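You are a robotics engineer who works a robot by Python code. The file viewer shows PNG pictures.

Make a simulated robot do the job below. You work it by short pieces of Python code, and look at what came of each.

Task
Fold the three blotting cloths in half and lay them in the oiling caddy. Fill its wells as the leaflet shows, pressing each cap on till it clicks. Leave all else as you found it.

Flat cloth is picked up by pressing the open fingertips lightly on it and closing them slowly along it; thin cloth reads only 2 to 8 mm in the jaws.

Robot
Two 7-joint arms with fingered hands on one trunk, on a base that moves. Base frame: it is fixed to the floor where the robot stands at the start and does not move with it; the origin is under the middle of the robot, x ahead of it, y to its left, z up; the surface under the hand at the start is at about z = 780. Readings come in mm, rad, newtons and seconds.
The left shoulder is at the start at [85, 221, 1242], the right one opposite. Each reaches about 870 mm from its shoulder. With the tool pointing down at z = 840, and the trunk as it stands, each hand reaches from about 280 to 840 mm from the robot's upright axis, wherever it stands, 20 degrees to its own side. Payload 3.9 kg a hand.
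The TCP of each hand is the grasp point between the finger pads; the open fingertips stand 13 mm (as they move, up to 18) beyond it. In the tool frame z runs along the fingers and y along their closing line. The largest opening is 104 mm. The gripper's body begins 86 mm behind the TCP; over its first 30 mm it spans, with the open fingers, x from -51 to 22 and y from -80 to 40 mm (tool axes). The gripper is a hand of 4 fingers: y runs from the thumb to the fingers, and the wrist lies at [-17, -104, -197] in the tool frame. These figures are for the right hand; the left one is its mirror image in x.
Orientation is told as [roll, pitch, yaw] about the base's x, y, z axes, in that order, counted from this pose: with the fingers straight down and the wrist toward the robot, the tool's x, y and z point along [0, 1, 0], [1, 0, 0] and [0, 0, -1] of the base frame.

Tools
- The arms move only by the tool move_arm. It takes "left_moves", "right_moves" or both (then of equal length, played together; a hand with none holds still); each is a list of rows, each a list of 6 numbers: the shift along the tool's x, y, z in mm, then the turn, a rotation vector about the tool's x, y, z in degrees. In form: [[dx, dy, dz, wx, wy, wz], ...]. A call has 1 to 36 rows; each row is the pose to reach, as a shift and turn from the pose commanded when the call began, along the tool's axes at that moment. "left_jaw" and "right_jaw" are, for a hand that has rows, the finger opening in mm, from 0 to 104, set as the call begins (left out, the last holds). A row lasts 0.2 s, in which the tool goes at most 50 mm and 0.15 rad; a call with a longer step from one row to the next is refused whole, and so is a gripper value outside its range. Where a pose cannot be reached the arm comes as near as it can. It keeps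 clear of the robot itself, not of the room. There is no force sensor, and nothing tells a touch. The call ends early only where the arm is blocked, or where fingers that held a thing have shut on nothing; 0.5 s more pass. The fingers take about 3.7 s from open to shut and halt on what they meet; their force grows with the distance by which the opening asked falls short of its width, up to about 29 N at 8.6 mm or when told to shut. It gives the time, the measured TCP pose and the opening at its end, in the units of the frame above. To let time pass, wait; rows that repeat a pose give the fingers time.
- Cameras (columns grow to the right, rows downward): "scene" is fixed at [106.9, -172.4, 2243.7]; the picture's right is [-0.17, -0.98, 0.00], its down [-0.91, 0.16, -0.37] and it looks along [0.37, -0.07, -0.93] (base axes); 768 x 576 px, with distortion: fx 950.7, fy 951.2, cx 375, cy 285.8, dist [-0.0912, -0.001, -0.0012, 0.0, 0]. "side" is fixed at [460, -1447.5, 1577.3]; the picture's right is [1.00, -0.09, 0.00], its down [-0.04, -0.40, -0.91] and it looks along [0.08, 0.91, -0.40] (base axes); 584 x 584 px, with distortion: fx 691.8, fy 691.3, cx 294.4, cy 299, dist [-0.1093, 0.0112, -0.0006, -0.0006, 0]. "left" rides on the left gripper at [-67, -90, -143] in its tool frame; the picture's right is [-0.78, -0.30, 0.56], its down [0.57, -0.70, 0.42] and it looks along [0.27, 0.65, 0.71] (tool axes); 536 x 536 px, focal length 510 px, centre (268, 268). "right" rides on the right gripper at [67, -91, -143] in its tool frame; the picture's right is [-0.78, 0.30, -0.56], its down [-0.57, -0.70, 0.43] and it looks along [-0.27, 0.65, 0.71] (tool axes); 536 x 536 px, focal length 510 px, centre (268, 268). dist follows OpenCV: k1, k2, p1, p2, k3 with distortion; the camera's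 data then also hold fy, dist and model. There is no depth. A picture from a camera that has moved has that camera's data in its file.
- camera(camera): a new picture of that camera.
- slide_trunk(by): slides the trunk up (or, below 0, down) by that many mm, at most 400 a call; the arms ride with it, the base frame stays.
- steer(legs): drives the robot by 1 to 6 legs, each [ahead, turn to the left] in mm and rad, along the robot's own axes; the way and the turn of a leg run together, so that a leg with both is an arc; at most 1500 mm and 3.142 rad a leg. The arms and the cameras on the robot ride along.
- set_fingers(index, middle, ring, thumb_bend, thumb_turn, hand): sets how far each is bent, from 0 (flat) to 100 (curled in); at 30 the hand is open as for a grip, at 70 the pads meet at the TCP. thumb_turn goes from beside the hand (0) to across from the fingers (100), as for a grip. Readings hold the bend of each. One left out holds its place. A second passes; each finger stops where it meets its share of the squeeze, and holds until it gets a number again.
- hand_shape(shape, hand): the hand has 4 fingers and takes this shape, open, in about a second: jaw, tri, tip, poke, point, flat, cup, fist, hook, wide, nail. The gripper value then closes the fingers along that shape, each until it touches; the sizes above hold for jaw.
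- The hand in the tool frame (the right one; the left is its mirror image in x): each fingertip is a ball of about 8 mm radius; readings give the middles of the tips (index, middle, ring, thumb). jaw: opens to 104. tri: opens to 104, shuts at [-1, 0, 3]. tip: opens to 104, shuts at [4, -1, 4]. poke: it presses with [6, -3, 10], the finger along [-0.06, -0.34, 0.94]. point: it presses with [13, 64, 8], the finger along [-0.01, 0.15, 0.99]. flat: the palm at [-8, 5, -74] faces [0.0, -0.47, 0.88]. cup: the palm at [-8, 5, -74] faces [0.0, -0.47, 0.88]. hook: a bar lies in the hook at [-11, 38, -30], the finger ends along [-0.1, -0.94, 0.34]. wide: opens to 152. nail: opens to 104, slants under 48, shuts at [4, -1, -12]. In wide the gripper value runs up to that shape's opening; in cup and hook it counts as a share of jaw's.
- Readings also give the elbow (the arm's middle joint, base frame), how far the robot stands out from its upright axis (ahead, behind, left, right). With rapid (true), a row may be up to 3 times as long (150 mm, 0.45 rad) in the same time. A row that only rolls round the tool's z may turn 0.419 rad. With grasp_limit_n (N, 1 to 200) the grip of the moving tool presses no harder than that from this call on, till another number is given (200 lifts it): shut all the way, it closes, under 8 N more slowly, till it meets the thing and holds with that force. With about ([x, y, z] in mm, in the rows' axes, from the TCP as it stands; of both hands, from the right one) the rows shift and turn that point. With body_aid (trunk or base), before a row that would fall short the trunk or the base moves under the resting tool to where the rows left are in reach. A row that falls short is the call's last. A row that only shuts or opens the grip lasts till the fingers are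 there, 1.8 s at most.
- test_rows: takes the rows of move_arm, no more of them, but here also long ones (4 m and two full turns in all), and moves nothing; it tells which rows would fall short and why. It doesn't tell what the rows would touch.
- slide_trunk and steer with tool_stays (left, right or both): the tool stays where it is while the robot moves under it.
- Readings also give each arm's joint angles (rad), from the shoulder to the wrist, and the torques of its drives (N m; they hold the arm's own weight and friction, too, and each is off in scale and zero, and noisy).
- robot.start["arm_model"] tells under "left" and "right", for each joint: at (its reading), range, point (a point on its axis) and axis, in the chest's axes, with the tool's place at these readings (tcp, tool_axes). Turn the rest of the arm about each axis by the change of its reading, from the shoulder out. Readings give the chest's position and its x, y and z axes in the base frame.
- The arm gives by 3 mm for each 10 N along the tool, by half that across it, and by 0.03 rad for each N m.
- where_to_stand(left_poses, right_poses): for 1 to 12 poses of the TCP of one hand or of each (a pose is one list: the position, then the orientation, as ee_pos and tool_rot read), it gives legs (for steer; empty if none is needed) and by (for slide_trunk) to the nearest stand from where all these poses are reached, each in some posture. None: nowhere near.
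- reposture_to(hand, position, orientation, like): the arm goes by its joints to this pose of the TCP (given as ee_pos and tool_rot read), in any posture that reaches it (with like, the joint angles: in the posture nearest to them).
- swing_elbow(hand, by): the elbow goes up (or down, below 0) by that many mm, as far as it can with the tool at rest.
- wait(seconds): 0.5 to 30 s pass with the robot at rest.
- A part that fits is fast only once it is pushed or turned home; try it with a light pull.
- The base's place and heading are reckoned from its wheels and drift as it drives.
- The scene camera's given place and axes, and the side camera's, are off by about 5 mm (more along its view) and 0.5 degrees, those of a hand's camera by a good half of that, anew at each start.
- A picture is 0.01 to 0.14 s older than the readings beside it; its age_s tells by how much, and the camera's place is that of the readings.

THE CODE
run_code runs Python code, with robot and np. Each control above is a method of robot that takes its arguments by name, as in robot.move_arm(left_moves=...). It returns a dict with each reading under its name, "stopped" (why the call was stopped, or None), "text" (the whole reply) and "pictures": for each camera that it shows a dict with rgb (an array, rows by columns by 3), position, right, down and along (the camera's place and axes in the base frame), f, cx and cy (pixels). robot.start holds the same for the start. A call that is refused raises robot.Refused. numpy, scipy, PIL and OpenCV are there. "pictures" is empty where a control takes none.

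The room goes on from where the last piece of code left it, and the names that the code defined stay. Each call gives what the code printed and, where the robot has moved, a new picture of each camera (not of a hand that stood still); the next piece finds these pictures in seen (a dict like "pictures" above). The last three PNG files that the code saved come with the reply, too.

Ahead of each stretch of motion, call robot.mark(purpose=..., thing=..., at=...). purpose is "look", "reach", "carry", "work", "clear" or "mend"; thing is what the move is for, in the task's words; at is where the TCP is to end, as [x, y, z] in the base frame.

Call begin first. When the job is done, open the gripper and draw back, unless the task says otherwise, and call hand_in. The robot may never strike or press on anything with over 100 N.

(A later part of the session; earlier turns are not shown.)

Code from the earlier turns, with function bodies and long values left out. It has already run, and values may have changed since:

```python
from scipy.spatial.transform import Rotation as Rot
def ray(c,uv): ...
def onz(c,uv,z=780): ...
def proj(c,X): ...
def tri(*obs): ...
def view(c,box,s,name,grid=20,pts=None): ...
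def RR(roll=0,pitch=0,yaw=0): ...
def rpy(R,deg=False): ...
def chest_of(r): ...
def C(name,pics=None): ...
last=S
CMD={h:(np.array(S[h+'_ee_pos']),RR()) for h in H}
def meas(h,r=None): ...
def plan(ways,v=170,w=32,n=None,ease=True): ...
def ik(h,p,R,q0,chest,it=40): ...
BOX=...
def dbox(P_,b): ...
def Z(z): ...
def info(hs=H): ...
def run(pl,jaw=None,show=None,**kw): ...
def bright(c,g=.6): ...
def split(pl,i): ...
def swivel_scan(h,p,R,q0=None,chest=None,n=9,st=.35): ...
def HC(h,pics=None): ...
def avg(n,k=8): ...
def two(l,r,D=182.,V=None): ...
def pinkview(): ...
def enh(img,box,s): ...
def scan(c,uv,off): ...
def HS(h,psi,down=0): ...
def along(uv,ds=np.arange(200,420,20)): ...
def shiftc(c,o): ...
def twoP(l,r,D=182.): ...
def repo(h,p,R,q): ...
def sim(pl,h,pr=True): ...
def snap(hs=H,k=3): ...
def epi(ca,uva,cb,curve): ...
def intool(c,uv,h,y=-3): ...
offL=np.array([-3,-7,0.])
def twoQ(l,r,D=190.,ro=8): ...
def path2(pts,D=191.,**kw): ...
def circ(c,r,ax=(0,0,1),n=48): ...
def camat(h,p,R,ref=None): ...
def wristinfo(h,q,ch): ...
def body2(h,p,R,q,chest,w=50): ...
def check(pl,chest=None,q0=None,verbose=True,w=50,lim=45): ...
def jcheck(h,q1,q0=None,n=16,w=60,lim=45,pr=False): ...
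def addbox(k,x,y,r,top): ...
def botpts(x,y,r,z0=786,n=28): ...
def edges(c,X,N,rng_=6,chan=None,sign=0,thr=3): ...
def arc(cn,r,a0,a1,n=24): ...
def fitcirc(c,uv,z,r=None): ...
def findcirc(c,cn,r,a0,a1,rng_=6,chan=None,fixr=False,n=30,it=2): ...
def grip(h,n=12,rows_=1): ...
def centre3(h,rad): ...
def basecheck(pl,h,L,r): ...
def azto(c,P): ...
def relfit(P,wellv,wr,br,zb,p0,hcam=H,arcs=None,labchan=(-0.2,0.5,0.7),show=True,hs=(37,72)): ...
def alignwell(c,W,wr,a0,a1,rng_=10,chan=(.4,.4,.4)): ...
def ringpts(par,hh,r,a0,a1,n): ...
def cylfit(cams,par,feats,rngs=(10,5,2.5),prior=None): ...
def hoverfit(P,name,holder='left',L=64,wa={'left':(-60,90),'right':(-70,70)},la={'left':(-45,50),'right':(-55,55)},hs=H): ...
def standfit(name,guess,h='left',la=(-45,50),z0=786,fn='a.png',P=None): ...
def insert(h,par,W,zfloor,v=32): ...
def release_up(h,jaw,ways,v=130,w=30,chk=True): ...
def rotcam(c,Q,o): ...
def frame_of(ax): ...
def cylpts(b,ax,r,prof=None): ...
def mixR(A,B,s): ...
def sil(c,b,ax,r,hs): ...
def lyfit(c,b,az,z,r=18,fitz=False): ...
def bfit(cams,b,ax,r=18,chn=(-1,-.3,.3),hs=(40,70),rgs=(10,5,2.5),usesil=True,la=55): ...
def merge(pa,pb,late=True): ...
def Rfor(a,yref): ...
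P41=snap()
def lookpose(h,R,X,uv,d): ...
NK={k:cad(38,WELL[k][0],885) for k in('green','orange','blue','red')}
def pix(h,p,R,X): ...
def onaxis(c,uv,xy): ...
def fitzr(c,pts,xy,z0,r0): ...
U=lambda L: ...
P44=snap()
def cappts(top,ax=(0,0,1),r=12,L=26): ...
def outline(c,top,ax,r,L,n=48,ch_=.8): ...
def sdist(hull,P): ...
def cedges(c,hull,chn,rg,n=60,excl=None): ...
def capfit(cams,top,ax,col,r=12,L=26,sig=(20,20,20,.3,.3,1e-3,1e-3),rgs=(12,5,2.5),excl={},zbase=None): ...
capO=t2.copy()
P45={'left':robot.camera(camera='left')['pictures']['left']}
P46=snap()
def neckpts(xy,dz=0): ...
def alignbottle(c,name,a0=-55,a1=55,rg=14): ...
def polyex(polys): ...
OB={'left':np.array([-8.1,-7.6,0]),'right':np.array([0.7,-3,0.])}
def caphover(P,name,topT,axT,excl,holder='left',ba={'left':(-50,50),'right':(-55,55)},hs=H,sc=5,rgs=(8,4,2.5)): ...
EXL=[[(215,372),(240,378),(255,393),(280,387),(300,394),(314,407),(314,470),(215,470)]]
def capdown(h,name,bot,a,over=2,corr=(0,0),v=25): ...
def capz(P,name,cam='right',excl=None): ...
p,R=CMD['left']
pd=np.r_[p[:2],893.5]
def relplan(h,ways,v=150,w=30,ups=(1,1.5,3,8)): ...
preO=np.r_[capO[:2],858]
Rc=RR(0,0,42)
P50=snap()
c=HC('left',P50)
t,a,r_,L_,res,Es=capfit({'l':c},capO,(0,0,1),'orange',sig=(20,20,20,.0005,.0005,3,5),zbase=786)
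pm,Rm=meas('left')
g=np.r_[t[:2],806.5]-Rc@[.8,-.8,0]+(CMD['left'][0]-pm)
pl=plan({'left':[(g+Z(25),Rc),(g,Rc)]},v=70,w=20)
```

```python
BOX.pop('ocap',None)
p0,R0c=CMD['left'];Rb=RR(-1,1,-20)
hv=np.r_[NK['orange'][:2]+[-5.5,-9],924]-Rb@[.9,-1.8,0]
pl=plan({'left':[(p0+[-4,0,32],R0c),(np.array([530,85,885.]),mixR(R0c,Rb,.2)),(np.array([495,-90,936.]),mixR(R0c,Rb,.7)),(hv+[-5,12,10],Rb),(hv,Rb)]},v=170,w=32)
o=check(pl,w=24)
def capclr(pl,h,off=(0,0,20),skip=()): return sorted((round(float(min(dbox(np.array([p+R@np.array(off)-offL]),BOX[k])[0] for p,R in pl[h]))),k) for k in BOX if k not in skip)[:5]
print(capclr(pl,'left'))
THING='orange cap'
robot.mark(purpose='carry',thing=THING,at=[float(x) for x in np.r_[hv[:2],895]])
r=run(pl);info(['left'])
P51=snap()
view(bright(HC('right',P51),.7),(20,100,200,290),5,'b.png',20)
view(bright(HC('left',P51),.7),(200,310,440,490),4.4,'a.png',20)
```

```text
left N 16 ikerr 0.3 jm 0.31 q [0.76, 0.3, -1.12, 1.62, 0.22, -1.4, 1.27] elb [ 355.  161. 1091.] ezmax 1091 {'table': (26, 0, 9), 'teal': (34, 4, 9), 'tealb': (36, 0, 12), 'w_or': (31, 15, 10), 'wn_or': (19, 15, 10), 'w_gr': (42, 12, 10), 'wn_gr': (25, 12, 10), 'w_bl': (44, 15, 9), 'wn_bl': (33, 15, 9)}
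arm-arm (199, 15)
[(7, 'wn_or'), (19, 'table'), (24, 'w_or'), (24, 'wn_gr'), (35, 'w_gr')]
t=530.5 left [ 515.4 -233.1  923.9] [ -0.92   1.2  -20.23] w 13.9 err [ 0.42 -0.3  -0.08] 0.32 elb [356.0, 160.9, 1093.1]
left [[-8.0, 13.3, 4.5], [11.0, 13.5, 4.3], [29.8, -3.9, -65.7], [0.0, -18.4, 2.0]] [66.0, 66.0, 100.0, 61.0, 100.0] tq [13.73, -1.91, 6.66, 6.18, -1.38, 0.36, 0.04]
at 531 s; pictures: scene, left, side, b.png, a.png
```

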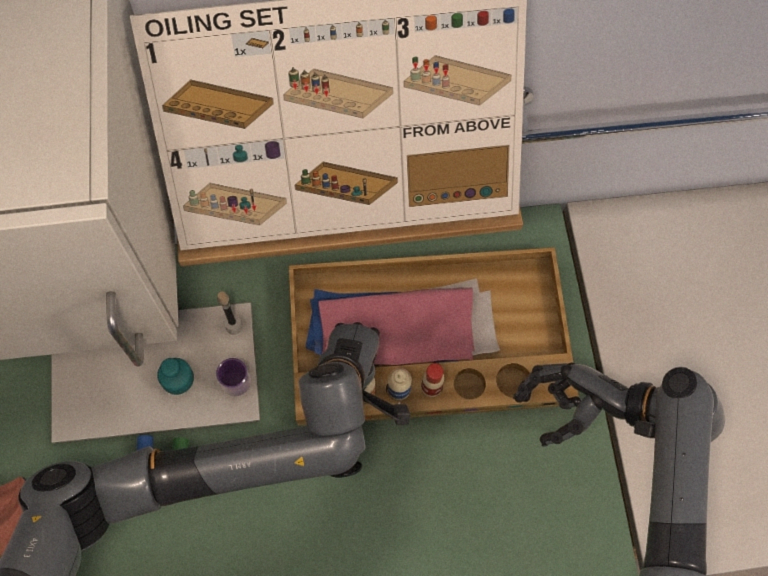

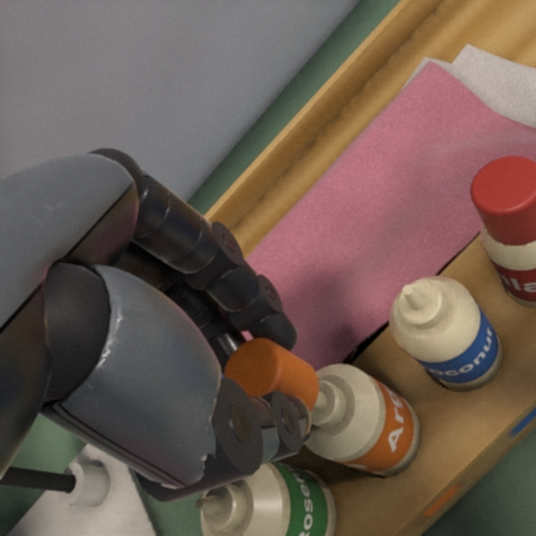

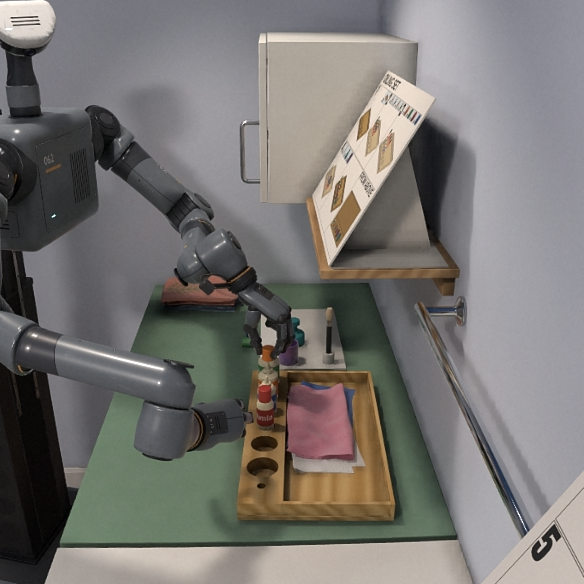

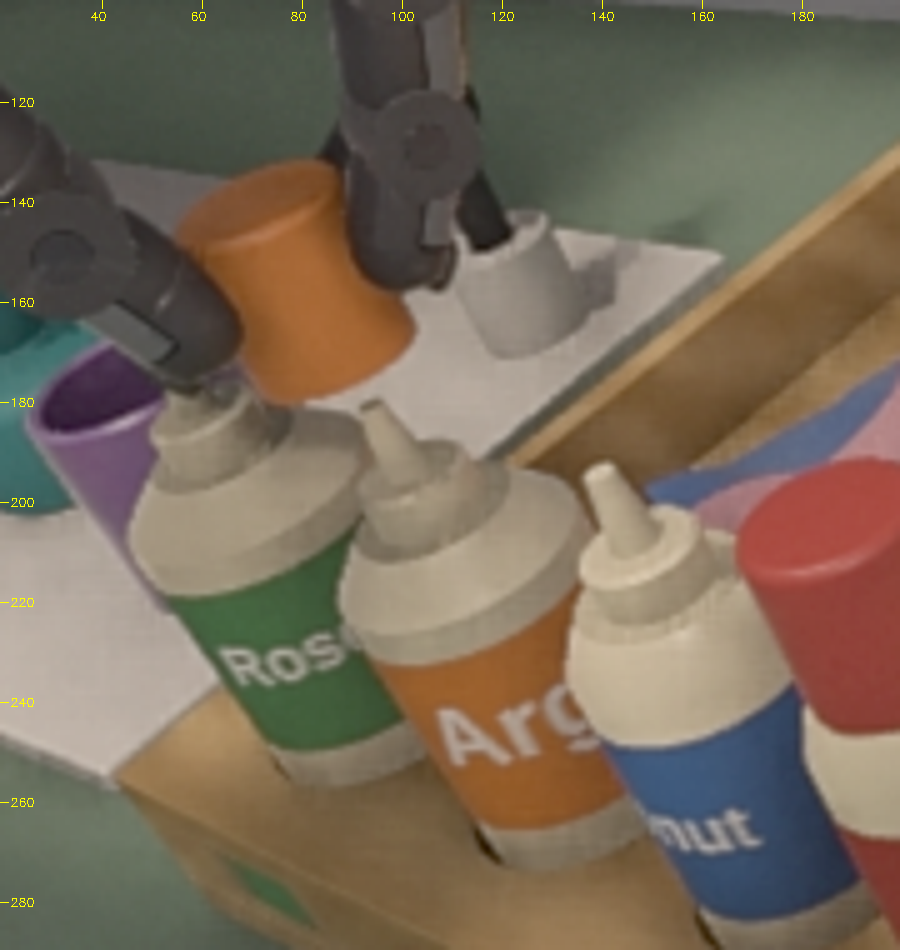

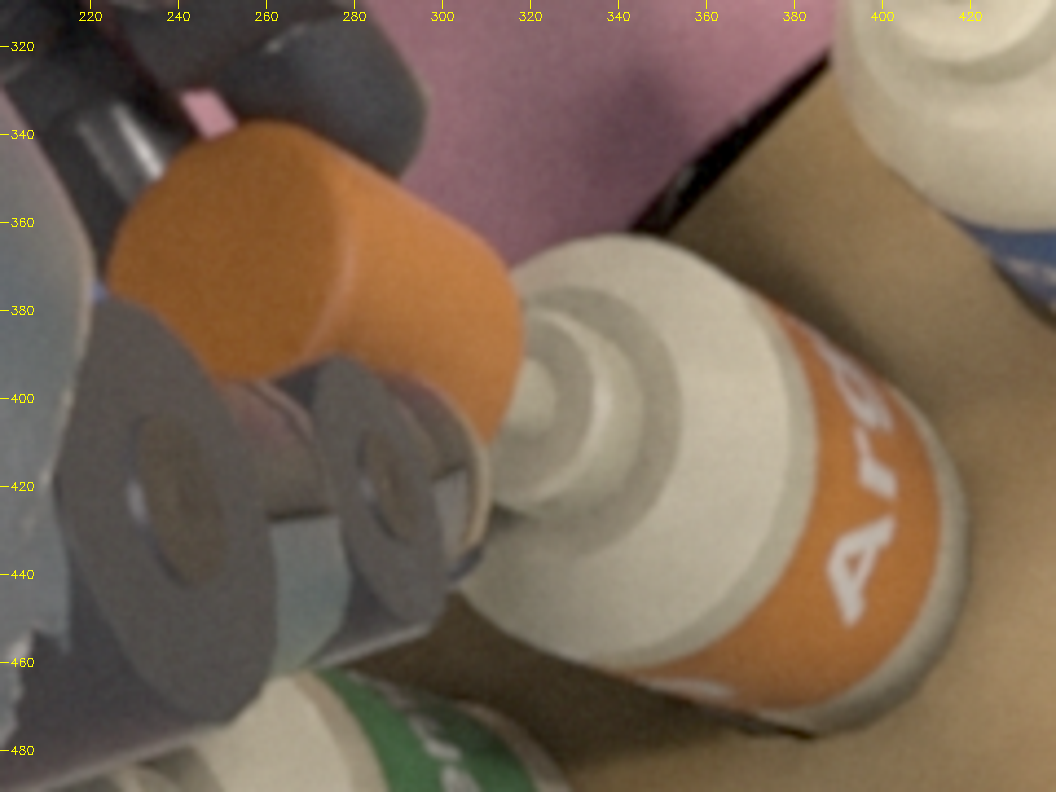

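```python
OB['left']=np.array([-5.5,-9,0.])
bot,a=caphover(P51,'orange',np.array([.9,-2.4,-5.3]),np.array([0,0,-1.]),{'left':EXL,'right':[[(48,146),(57,147),(70,163),(69,172),(48,180)],[(86,135),(100,135),(104,159),(92,159)]]},ba={'left':(-50,50),'right':(-50,45)})
```

```text
left told-bottle [-5.6 -9.3  0. ] e 0.1
right told-bottle [ 3.  -0.4  0. ] e 0.01
mouth-neck [ 0.3  1.3 27.7] tilt [-1.1 -0.7] r,L 12.1 26.1 {'left': 0.12, 'right': 0.19} top in tool [ 1.5 -2.9 -4.9] ax [-0.03 -0.04 -1.  ]
at 531 s; pictures: a.png, b.png
```

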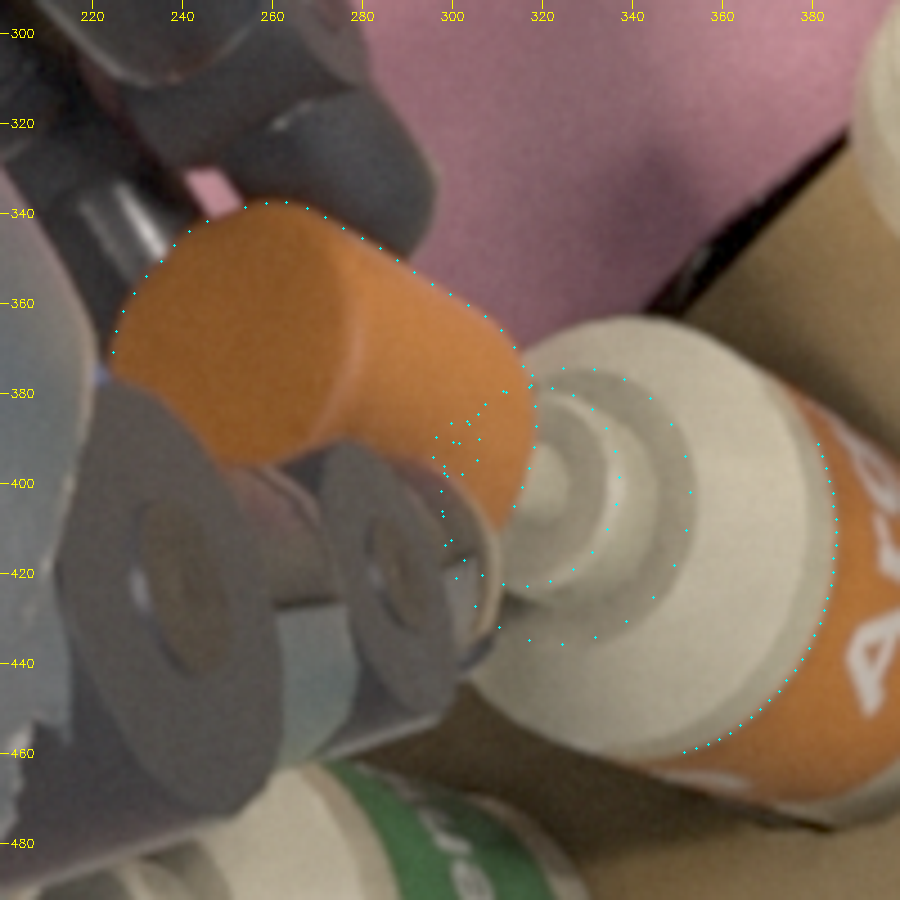

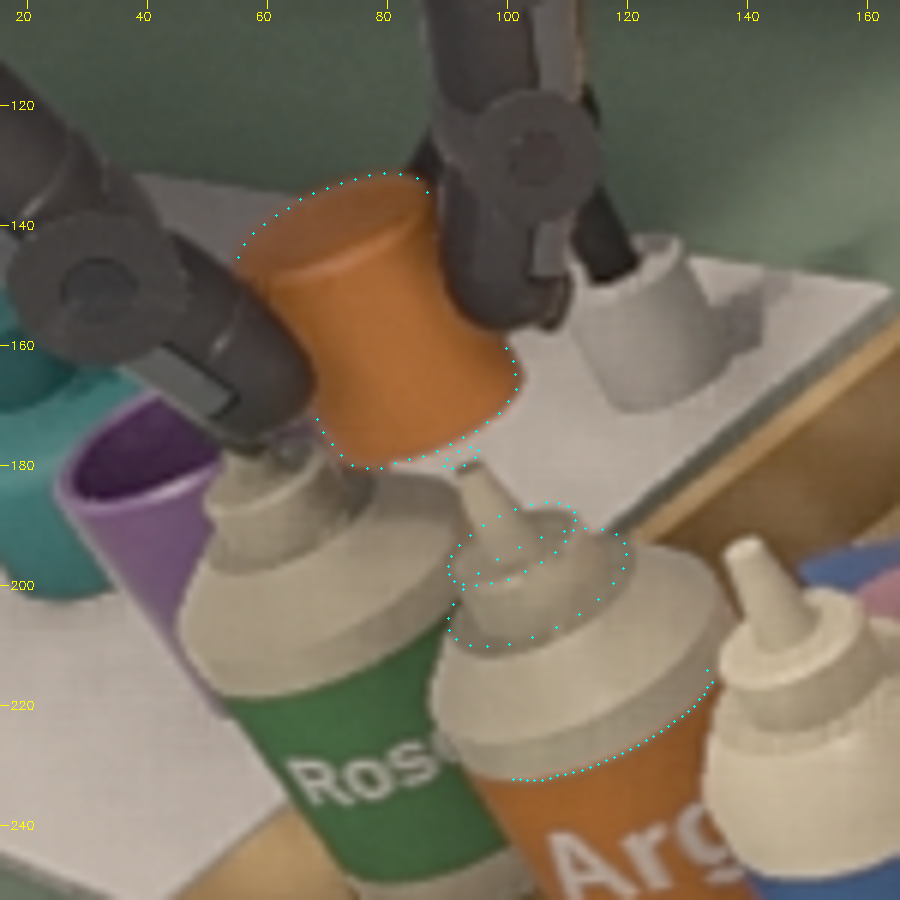

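```python
gS=capdown('left','orange',bot,a,7.3,(0,.3))
P52=snap();print(capz(P52,'orange'),capz(P52,'orange','left'))
view(bright(HC('right',P52),.7),(40,130,180,270),6,'b.png',20)
view(bright(HC('left',P52),.7),(200,310,400,490),4.4,'a.png',20)
```

```text
t=532.9 left [ 515.4 -234.6  894.7] [ -2.12   1.32 -20.28] w 13.9 err [ 0.31 -1.04  5.73] 0.54 elb [348.0, 161.0, 1084.1]
left [[-7.9, 12.7, 4.7], [11.0, 13.5, 4.3], [29.8, -3.9, -65.7], [0.0, -18.4, 2.0]] [67.0, 67.0, 100.0, 61.0, 100.0] tq [9.11, -1.82, 2.98, 3.33, -0.06, 0.04, -0.11]
nominal seat z 896.3
(873.5, array([0.5 , 0.55, 0.  ])) (873.22, array([0.3 , 0.24, 0.  ]))
at 533 s; pictures: scene, left, side, b.png, a.png
```

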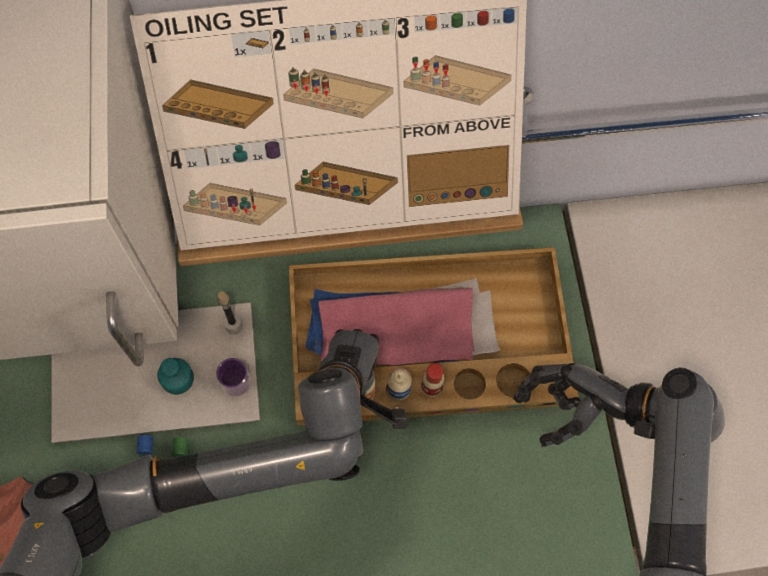

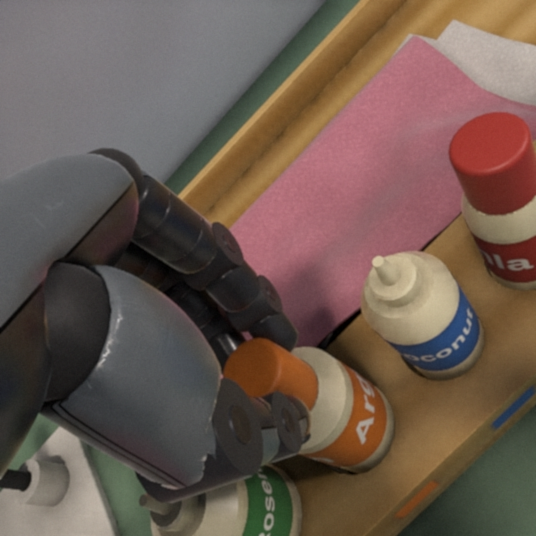

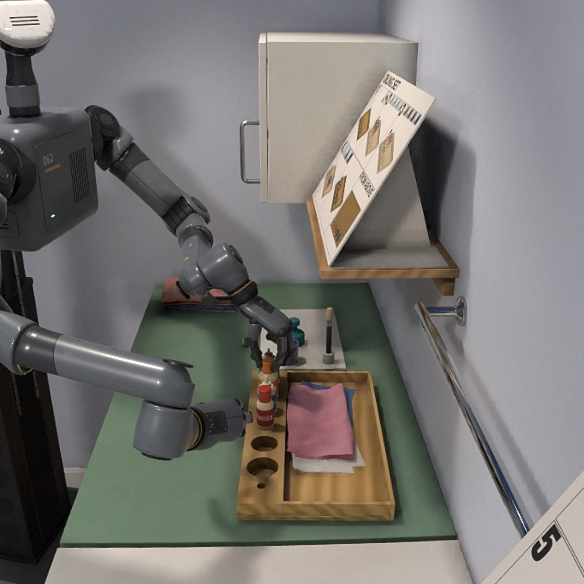

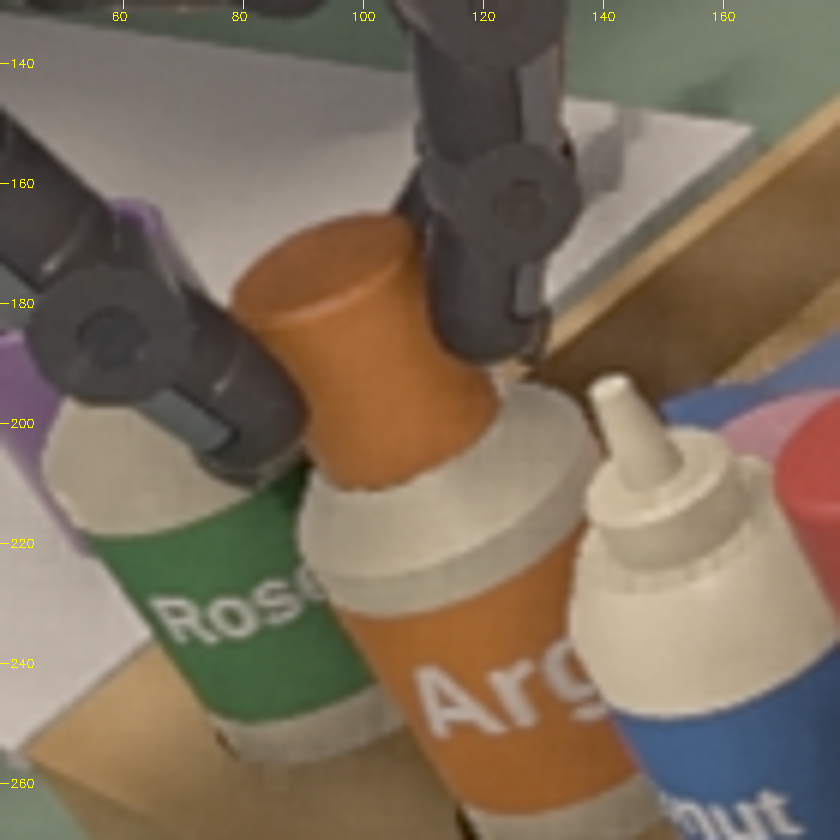

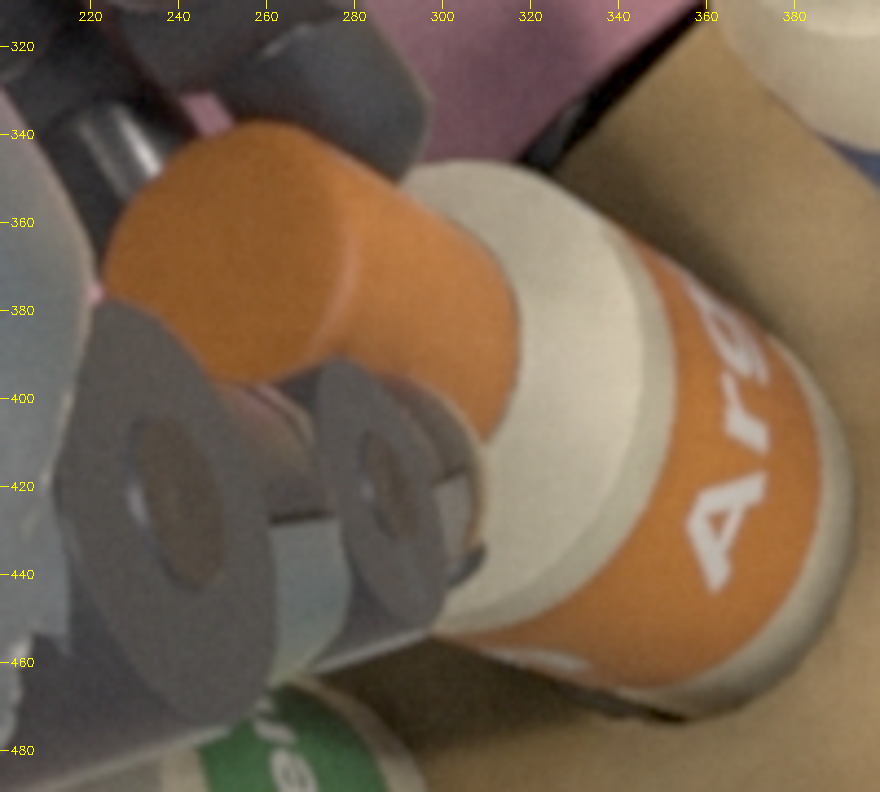

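```python
def pull(h,name,up=5.5):
    p,R=CMD[h];zs=meas(h)[0][2]
    run({h:[(np.r_[p[:2],z],R) for z in(zs-1,zs+2.5,zs+up)]},show=[]);print(meas(h)[0],CMD[h][0])
    P=snap();print(capz(P,name),capz(P,name,'left'));return P,zs
P53,zs=pull('left','orange')
view(bright(HC('right',P53),.7),(40,130,180,290),6,'b.png',20)
view(bright(HC('left',P53),.7),(200,310,400,490),4.4,'a.png',20)
```

```text
[ 515.5 -233.8  899.3] [ 515.09 -233.56  900.2 ]
(873.71, array([3.2 , 4.68, 0.  ])) (874.25, array([2.1 , 1.67, 0.  ]))
at 534 s; pictures: scene, left, side, b.png, a.png
```

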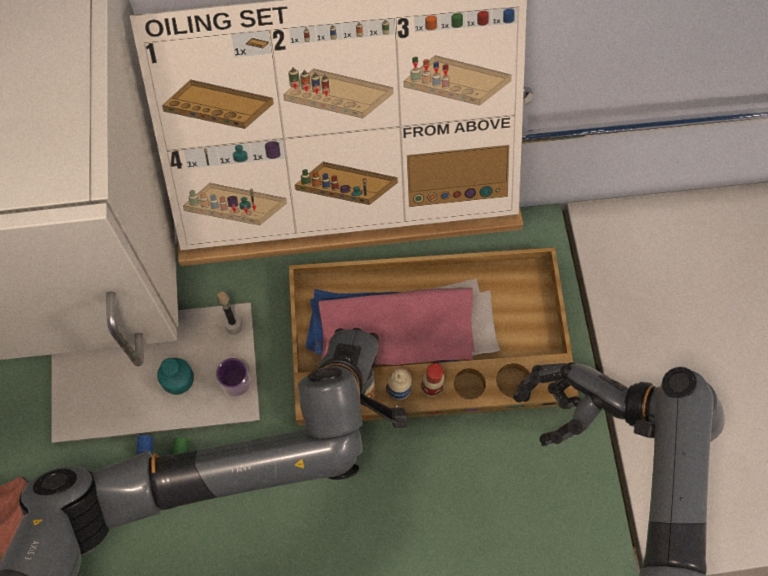

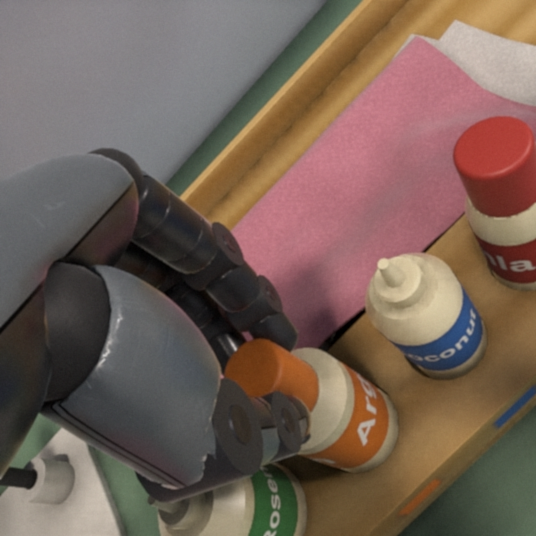

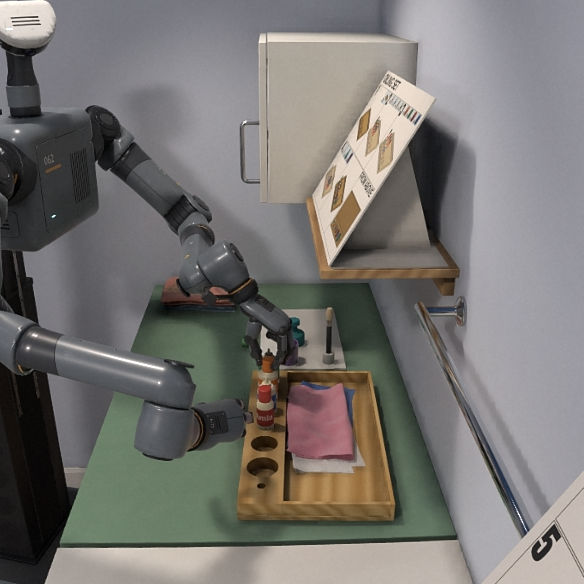

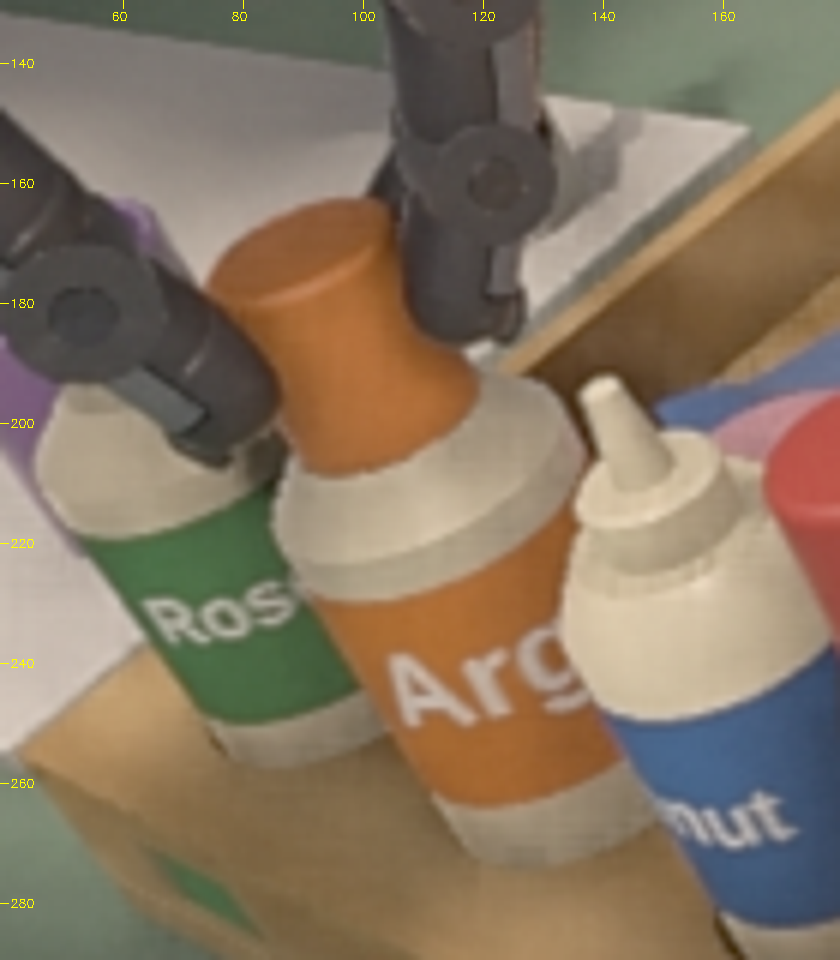

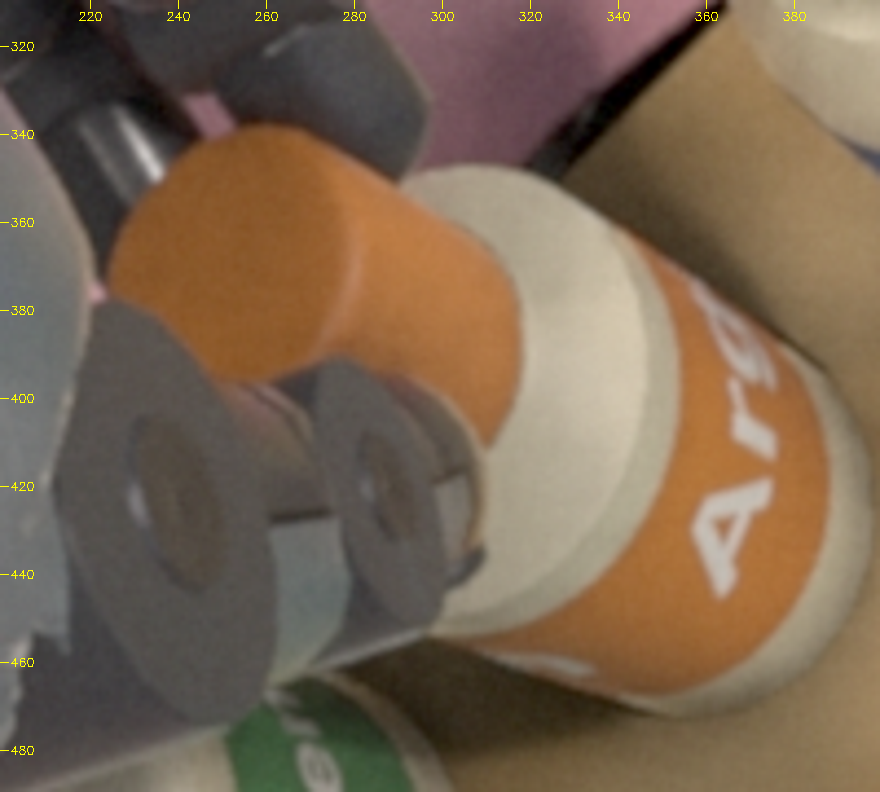

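```python
cs=C('scene',P50);cd=C('side',P44)
view(bright(C('scene',P46),.8),(120,415,210,475),10,'a.png',10)
# ring finger knuckles of the left hand, from the handover picture
cr41=HC('right',P41);pL41=np.array([419.9,-214.9,944.4]);RL41=RR(-70.02,.11,10.08)
for uv in[(100,402),(62,432),(42,428),(42,365),(140,360),(103,335)]:
    o,v=ray(cr41,uv);o=RL41.T@(o+[1.7,0,1.3]-pL41);v=RL41.T@v
    print(uv,[(o+v*(x-o[0])/v[0]).round() for x in(-20,22,30)])
view(bright(cr41,.7),(0,300,200,520),4.5,'b.png',20)
view(bright(HC('left',P45),.7),(380,430,536,536),5,'c.png',20)
```

```text
(100, 402) [array([-20.,   0., -13.]), array([ 22.,  17., -33.]), array([ 30.,  21., -36.])]
(62, 432) [array([-20., -19., -22.]), array([ 22.,  -5., -43.]), array([ 30.,  -2., -48.])]
(42, 428) [array([-20., -20., -32.]), array([ 22.,  -6., -55.]), array([ 30.,  -4., -60.])]
(42, 365) [array([-20.,  10., -51.]), array([ 22.,  29., -78.]), array([ 30.,  32., -83.])]
(140, 360) [array([-20.,  28.,  -5.]), array([ 22.,  50., -23.]), array([ 30.,  54., -27.])]
(103, 335) [array([-20.,  36., -31.]), array([ 22.,  60., -54.]), array([ 30.,  64., -59.])]
at 534 s; pictures: a.png, b.png, c.png
```

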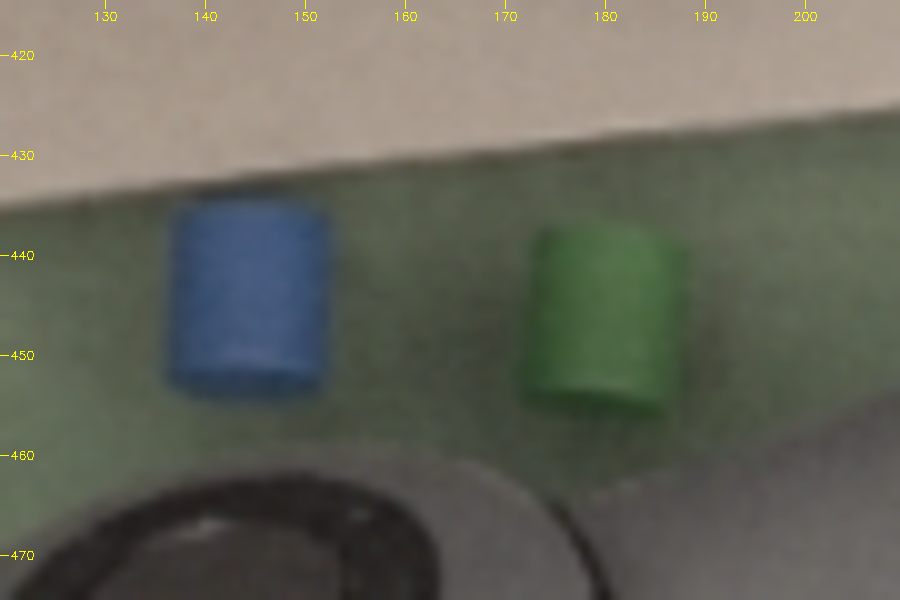

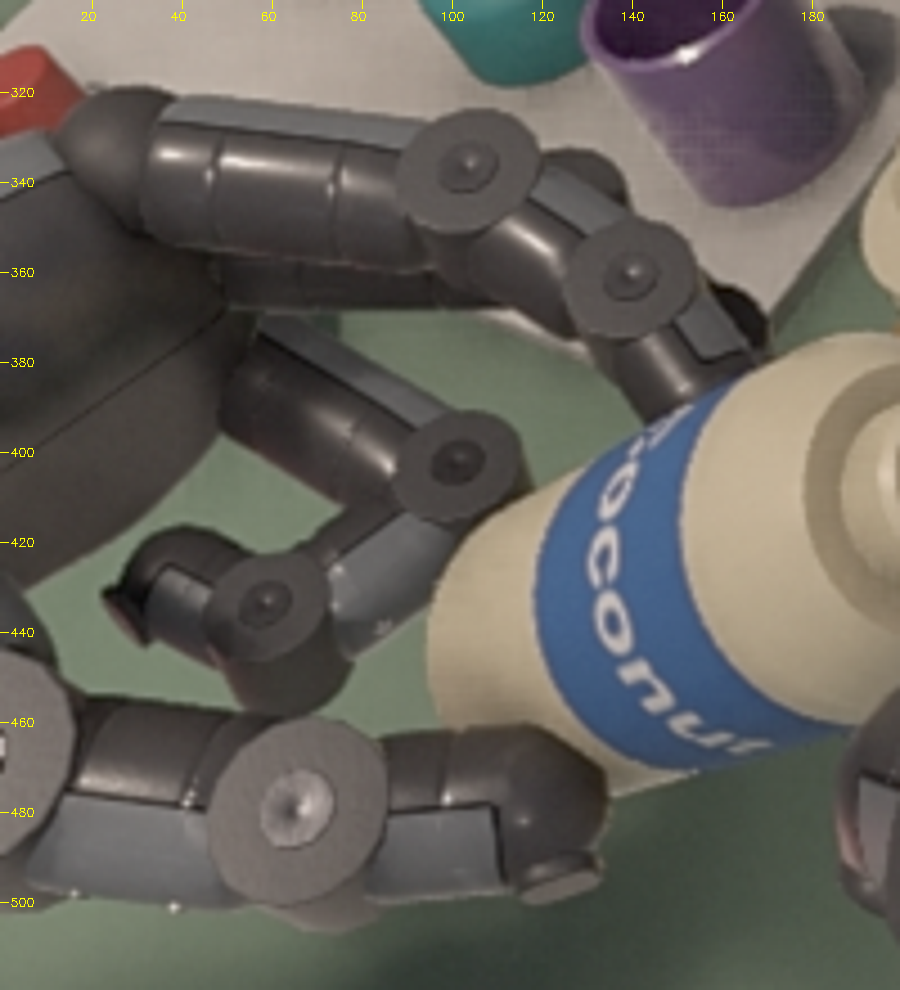

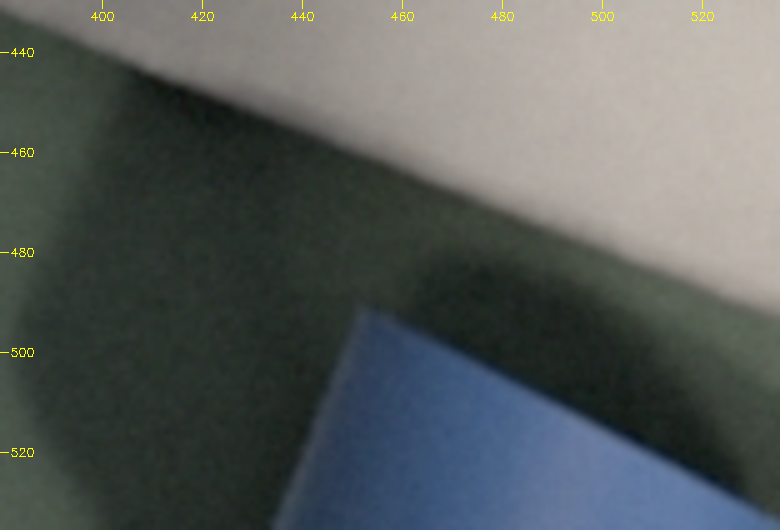

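```python
BOX.pop('wn_or');addbox('wn_or',*NK['orange'][:2],11,901)
cs=C('scene',P46)
for nm,uv in[('blue',(144,444)),('green',(180,446))]: print(nm,onz(cs,uv,792))
for nm,a_,b_ in[('blue',(136.2,436),(135.8,452)),('green',(173,439),(171.3,454))]:
    d=onz(cs,a_,792)-onz(cs,b_,792);print(nm,np.degrees(np.arctan2(d[1],d[0])))
def RG(az,d=40,rho=12):
    a=np.array([np.cos(np.radians(az)),np.sin(np.radians(az)),0]);return Rot.from_rotvec(a*np.radians(rho)).as_matrix()@HS('left',az,d)
CL0=CMD['left'];p,R=CL0
for nm,cc,az in[('green',np.array([484,77,792.]),-15),('blue',np.array([495,131,792.]),-10)]:
    Rg=RG(az);g=cc+offL+[-4,0,6];pre=g-Rg[:,2]*45+Z(15)
    print(nm,rpy(Rg,True).round(),pre.round())
    CMD['left']=CL0
    pl=relplan('left',[(p+[0,4,30],R),(np.array([460,-90,925.]),mixR(R,Rg,.45)),(pre,Rg),(g,Rg)],v=170,w=32)
    o=check(pl,w=36)
    CMD['left']=(g,Rg)
    for ps in(-15,-30,-50):
        Rb=RR(40,0,ps);hv=np.r_[NK[nm][:2]+[-5,-8],920]
        p2=plan({'left':[(g+[-5,0,30],Rg),(np.array([460,-40,905.]),mixR(Rg,Rb,.45)),(hv+[-25,15,15],mixR(Rg,Rb,.95)),(hv,Rb),(hv-Z(30),Rb)]})
        print(ps,end=' ');check(p2,q0=o,w=26)
CMD['left']=CL0
```

```text
blue [498.19 124.38 792.  ]
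green [485.9   68.97 792.  ]
blue -6.141124439974378
green -11.922046103642865
green [-50. -12.  75.] [442.  73. 841.]
left N 23 ikerr 0.1 jm 0.0 q [-0.09, 0.39, -0.97, 1.5, -0.96, -1.6, 3.0] elb [ 148.  279. 1008.] ezmax 1091 {'table': (2, 22, 11), 'w_or': (9, 0, 9), 'w_gr': (34, 0, 11), 'wn_gr': (21, 7, 10), 'w_bl': (24, 0, 9), 'wn_bl': (26, 0, 9), 'wn_or': (5, 0, 9)}
arm-arm (192, 0)
-15 left N 22 ikerr 0.3 jm 0.01 q [0.82, 0.05, -1.29, 1.2, -0.01, -1.81, 1.06] elb [ 331.   88. 1090.] ezmax 1095 {'table': (15, 0, 10), 'w_or': (19, 21, 13), 'w_gr': (-7, 21, 9), 'wn_gr': (4, 20, 9), 'wn_or': (10, 21, 13)}
arm-arm (141, 21)
-30 left N 23 ikerr 0.2 jm 0.01 q [0.83, 0.21, -1.39, 1.42, -0.01, -1.68, 0.97] elb [ 351.  128. 1094.] ezmax 1101 {'table': (15, 0, 10), 'w_or': (17, 22, 13), 'w_gr': (-7, 22, 9), 'wn_gr': (5, 21, 9), 'wn_or': (0, 22, 13)}
arm-arm (182, 22)
-50 left N 25 ikerr 0.2 jm 0.01 q [0.85, 0.41, -1.49, 1.64, -0.04, -1.44, 0.86] elb [ 374.  179. 1112.] ezmax 1120 {'table': (15, 0, 10), 'w_or': (13, 24, 9), 'w_gr': (-7, 24, 9), 'wn_gr': (5, 24, 11), 'wn_or': (-3, 24, 13)}
arm-arm (202, 24)
blue [-50. -12.  80.] [453. 124. 841.]
left N 23 ikerr 0.1 jm 0.0 q [-0.16, 0.42, -0.85, 1.53, -0.97, -1.56, 3.0] elb [ 132.  295. 1013.] ezmax 1090 {'table': (2, 22, 11), 'w_or': (9, 0, 9), 'w_gr': (34, 0, 11), 'wn_gr': (21, 7, 10), 'w_bl': (24, 0, 9), 'wn_bl': (26, 0, 9), 'wn_or': (5, 0, 9)}
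arm-arm (192, 0)
-15 left N 22 ikerr 36.2 jm 0.0 q [1.39, -0.4, -2.08, 0.47, 1.13, -1.45, 1.27] elb [ 287.  -49. 1190.] ezmax 1196 {'table': (15, 0, 10), 'w_red': (19, 21, 9), 'w_or': (27, 21, 11), 'w_gr': (39, 13, 9), 'wn_gr': (32, 14, 9), 'w_bl': (0, 21, 9), 'wn_bl': (4, 20, 9), 'wn_red': (7, 21, 13), 'wn_or': (21, 16, 9)}
arm-arm (46, 21)
-30 left N 24 ikerr 0.2 jm 0.01 q [0.97, -0.27, -1.34, 0.76, 0.02, -1.51, 0.95] elb [ 292.   -0. 1123.] ezmax 1126 {'table': (15, 0, 10), 'w_red': (14, 23, 9), 'w_or': (22, 23, 11), 'w_gr': (40, 14, 9), 'wn_gr': (34, 15, 9), 'w_bl': (0, 23, 9), 'wn_bl': (5, 22, 9), 'wn_red': (-1, 23, 13), 'wn_or': (22, 18, 9)}
arm-arm (82, 23)
-50 left N 26 ikerr 0.2 jm 0.01 q [0.91, -0.02, -1.41, 1.15, -0.04, -1.37, 0.78] elb [ 331.   62. 1105.] ezmax 1110 {'table': (15, 0, 10), 'w_red': (9, 25, 9), 'w_or': (16, 25, 11), 'w_gr': (42, 15, 9), 'wn_gr': (37, 16, 9), 'w_bl': (1, 25, 9), 'wn_bl': (5, 25, 11), 'wn_red': (-3, 25, 13), 'wn_or': (22, 24, 11)}
arm-arm (87, 25)
at 534 s; pictures: none, as the robot has not moved
```

```python
chs=chest_of(last)
for d,rho,az in[(40,12,-12),(45,10,-12),(45,0,-12),(50,10,-12)]:
    Rg=RG(az,d,rho);g=np.array([481,68,798.])
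    q=ik('left',g,Rg,[-0.09,0.39,-0.97,1.5,-0.96,-1.6,2.9],chs,80)[0]
    print(d,rho,az);swivel_scan('left',g,Rg,q,chs,n=4,st=.3)
```

```text
40 12 -12
-3 [ 149.  265. 1004.] [-0.1, 0.3, -0.9, 1.5, -1.0, -1.6, 3.0] 0.0 {'table': 33}
-2 [ 149.  265. 1004.] [-0.1, 0.3, -0.9, 1.5, -1.0, -1.6, 3.0] 0.0 {'table': 33}
-1 [ 148.  265. 1004.] [-0.1, 0.3, -0.9, 1.5, -1.0, -1.6, 3.0] 0.0 {'table': 33}
0 [ 142.  262. 1003.] [-0.1, 0.3, -0.9, 1.5, -1.0, -1.6, 3.0] 0.0 {'table': 33}
1 [107. 241. 999.] [-0.2, 0.2, -0.8, 1.4, -1.2, -1.5, 2.9] 0.1 {'table': 33}
2 [  76.  215. 1000.] [-0.3, 0.1, -0.6, 1.4, -1.3, -1.4, 2.9] 0.1 {'table': 33}
3 [  50.  184. 1006.] [-0.4, -0.1, -0.5, 1.4, -1.5, -1.2, 2.9] 0.0 {'table': 33}
45 10 -12
-3 [ 184.  280. 1012.] [0.0, 0.4, -1.1, 1.5, -0.7, -1.7, 3.0] 0.0 {'table': 39}
-2 [ 184.  280. 1012.] [0.0, 0.4, -1.1, 1.5, -0.7, -1.7, 3.0] 0.0 {'table': 39}
-1 [ 179.  278. 1011.] [0.0, 0.4, -1.0, 1.5, -0.7, -1.7, 3.0] 0.1 {'table': 39}
0 [ 145.  263. 1003.] [-0.1, 0.3, -0.9, 1.5, -0.9, -1.6, 2.9] 0.0 {'table': 39}
1 [109. 241. 999.] [-0.2, 0.2, -0.8, 1.5, -1.1, -1.5, 2.8] 0.1 {'table': 39}
2 [  78.  213. 1000.] [-0.3, 0.1, -0.6, 1.5, -1.2, -1.4, 2.8] 0.1 {'table': 39}
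3 [  51.  181. 1005.] [-0.4, -0.1, -0.5, 1.5, -1.4, -1.3, 2.7] 0.0 {'table': 39}
45 0 -12
-3 [ 157.  292. 1013.] [-0.1, 0.4, -1.0, 1.7, -0.7, -1.6, 3.0] 0.0 {'table': 35}
-2 [ 157.  292. 1013.] [-0.1, 0.4, -1.0, 1.7, -0.7, -1.6, 3.0] 0.0 {'table': 35}
-1 [ 156.  292. 1013.] [-0.1, 0.4, -1.0, 1.7, -0.7, -1.6, 3.0] 0.0 {'table': 35}
0 [ 132.  279. 1007.] [-0.1, 0.4, -0.9, 1.6, -0.8, -1.5, 2.9] 0.0 {'table': 35}
1 [  96.  253. 1003.] [-0.2, 0.2, -0.7, 1.6, -1.0, -1.4, 2.8] 0.1 {'table': 35}
2 [  63.  220. 1003.] [-0.3, 0.1, -0.6, 1.6, -1.1, -1.3, 2.8] 0.1 {'table': 35}
3 [  37.  183. 1010.] [-0.4, -0.1, -0.5, 1.6, -1.3, -1.2, 2.7] 0.0 {'table': 35}
50 10 -12
-3 [ 215.  285. 1022.] [0.1, 0.5, -1.2, 1.6, -0.5, -1.8, 3.0] 0.0 {'table': 45}
-2 [ 215.  285. 1022.] [0.1, 0.5, -1.2, 1.6, -0.5, -1.8, 3.0] 0.0 {'table': 45}
-1 [ 187.  277. 1012.] [0.0, 0.4, -1.0, 1.6, -0.7, -1.8, 2.9] 0.1 {'table': 45}
0 [ 151.  260. 1003.] [-0.1, 0.3, -0.9, 1.5, -0.8, -1.7, 2.8] 0.0 {'table': 45}
1 [116. 238. 998.] [-0.2, 0.2, -0.8, 1.5, -1.0, -1.6, 2.7] 0.1 {'table': 45}
2 [ 84. 209. 999.] [-0.3, 0.1, -0.6, 1.5, -1.1, -1.4, 2.7] 0.1 {'table': 45}
3 [  57.  177. 1004.] [-0.3, -0.1, -0.5, 1.5, -1.3, -1.3, 2.6] 0.0 {'table': 45}
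at 534 s; pictures: none, as the robot has not moved
```

```python
cl=shiftc(HC('left',P53),OB['left']);cr=shiftc(HC('right',P53),OB['right'])
view(bright(cr,.7),(0,0,220,260),4,'b.png',20);view(bright(cl,.7),(100,130,340,510),2.7,'a.png',20)
p,R=meas('left');p=p-OB['left']
for nm,ul,ur in[('idx DIP',(270,291),(121.5,159.5)),('thumb IP',(238,418),(53.5,182))]:
    X,e=tri((cl,ul),(cr,ur));print(nm,(R.T@(X-p)).round(1),e)
for uv in[(270,291),(226,237)]:
    o,v=ray(cl,uv);o=R.T@(o-p);v=R.T@v;print([(o+v*(x-o[0])/v[0]).round(1) for x in(-17,-19,-21)])
```

```text
idx DIP [-15.5  20.6  -5.5] [0.0, 0.0]
thumb IP [  7.6 -23.2  -9.5] [5.3, 5.3]
[array([-17. ,  17.3,  -9.6]), array([-19. ,  12.8, -15.1]), array([-21. ,   8.3, -20.6])]
[array([-17. ,  32.1, -28.6]), array([-19. ,  27. , -33.3]), array([-21.,  22., -38.])]
at 534 s; pictures: b.png, a.png
```

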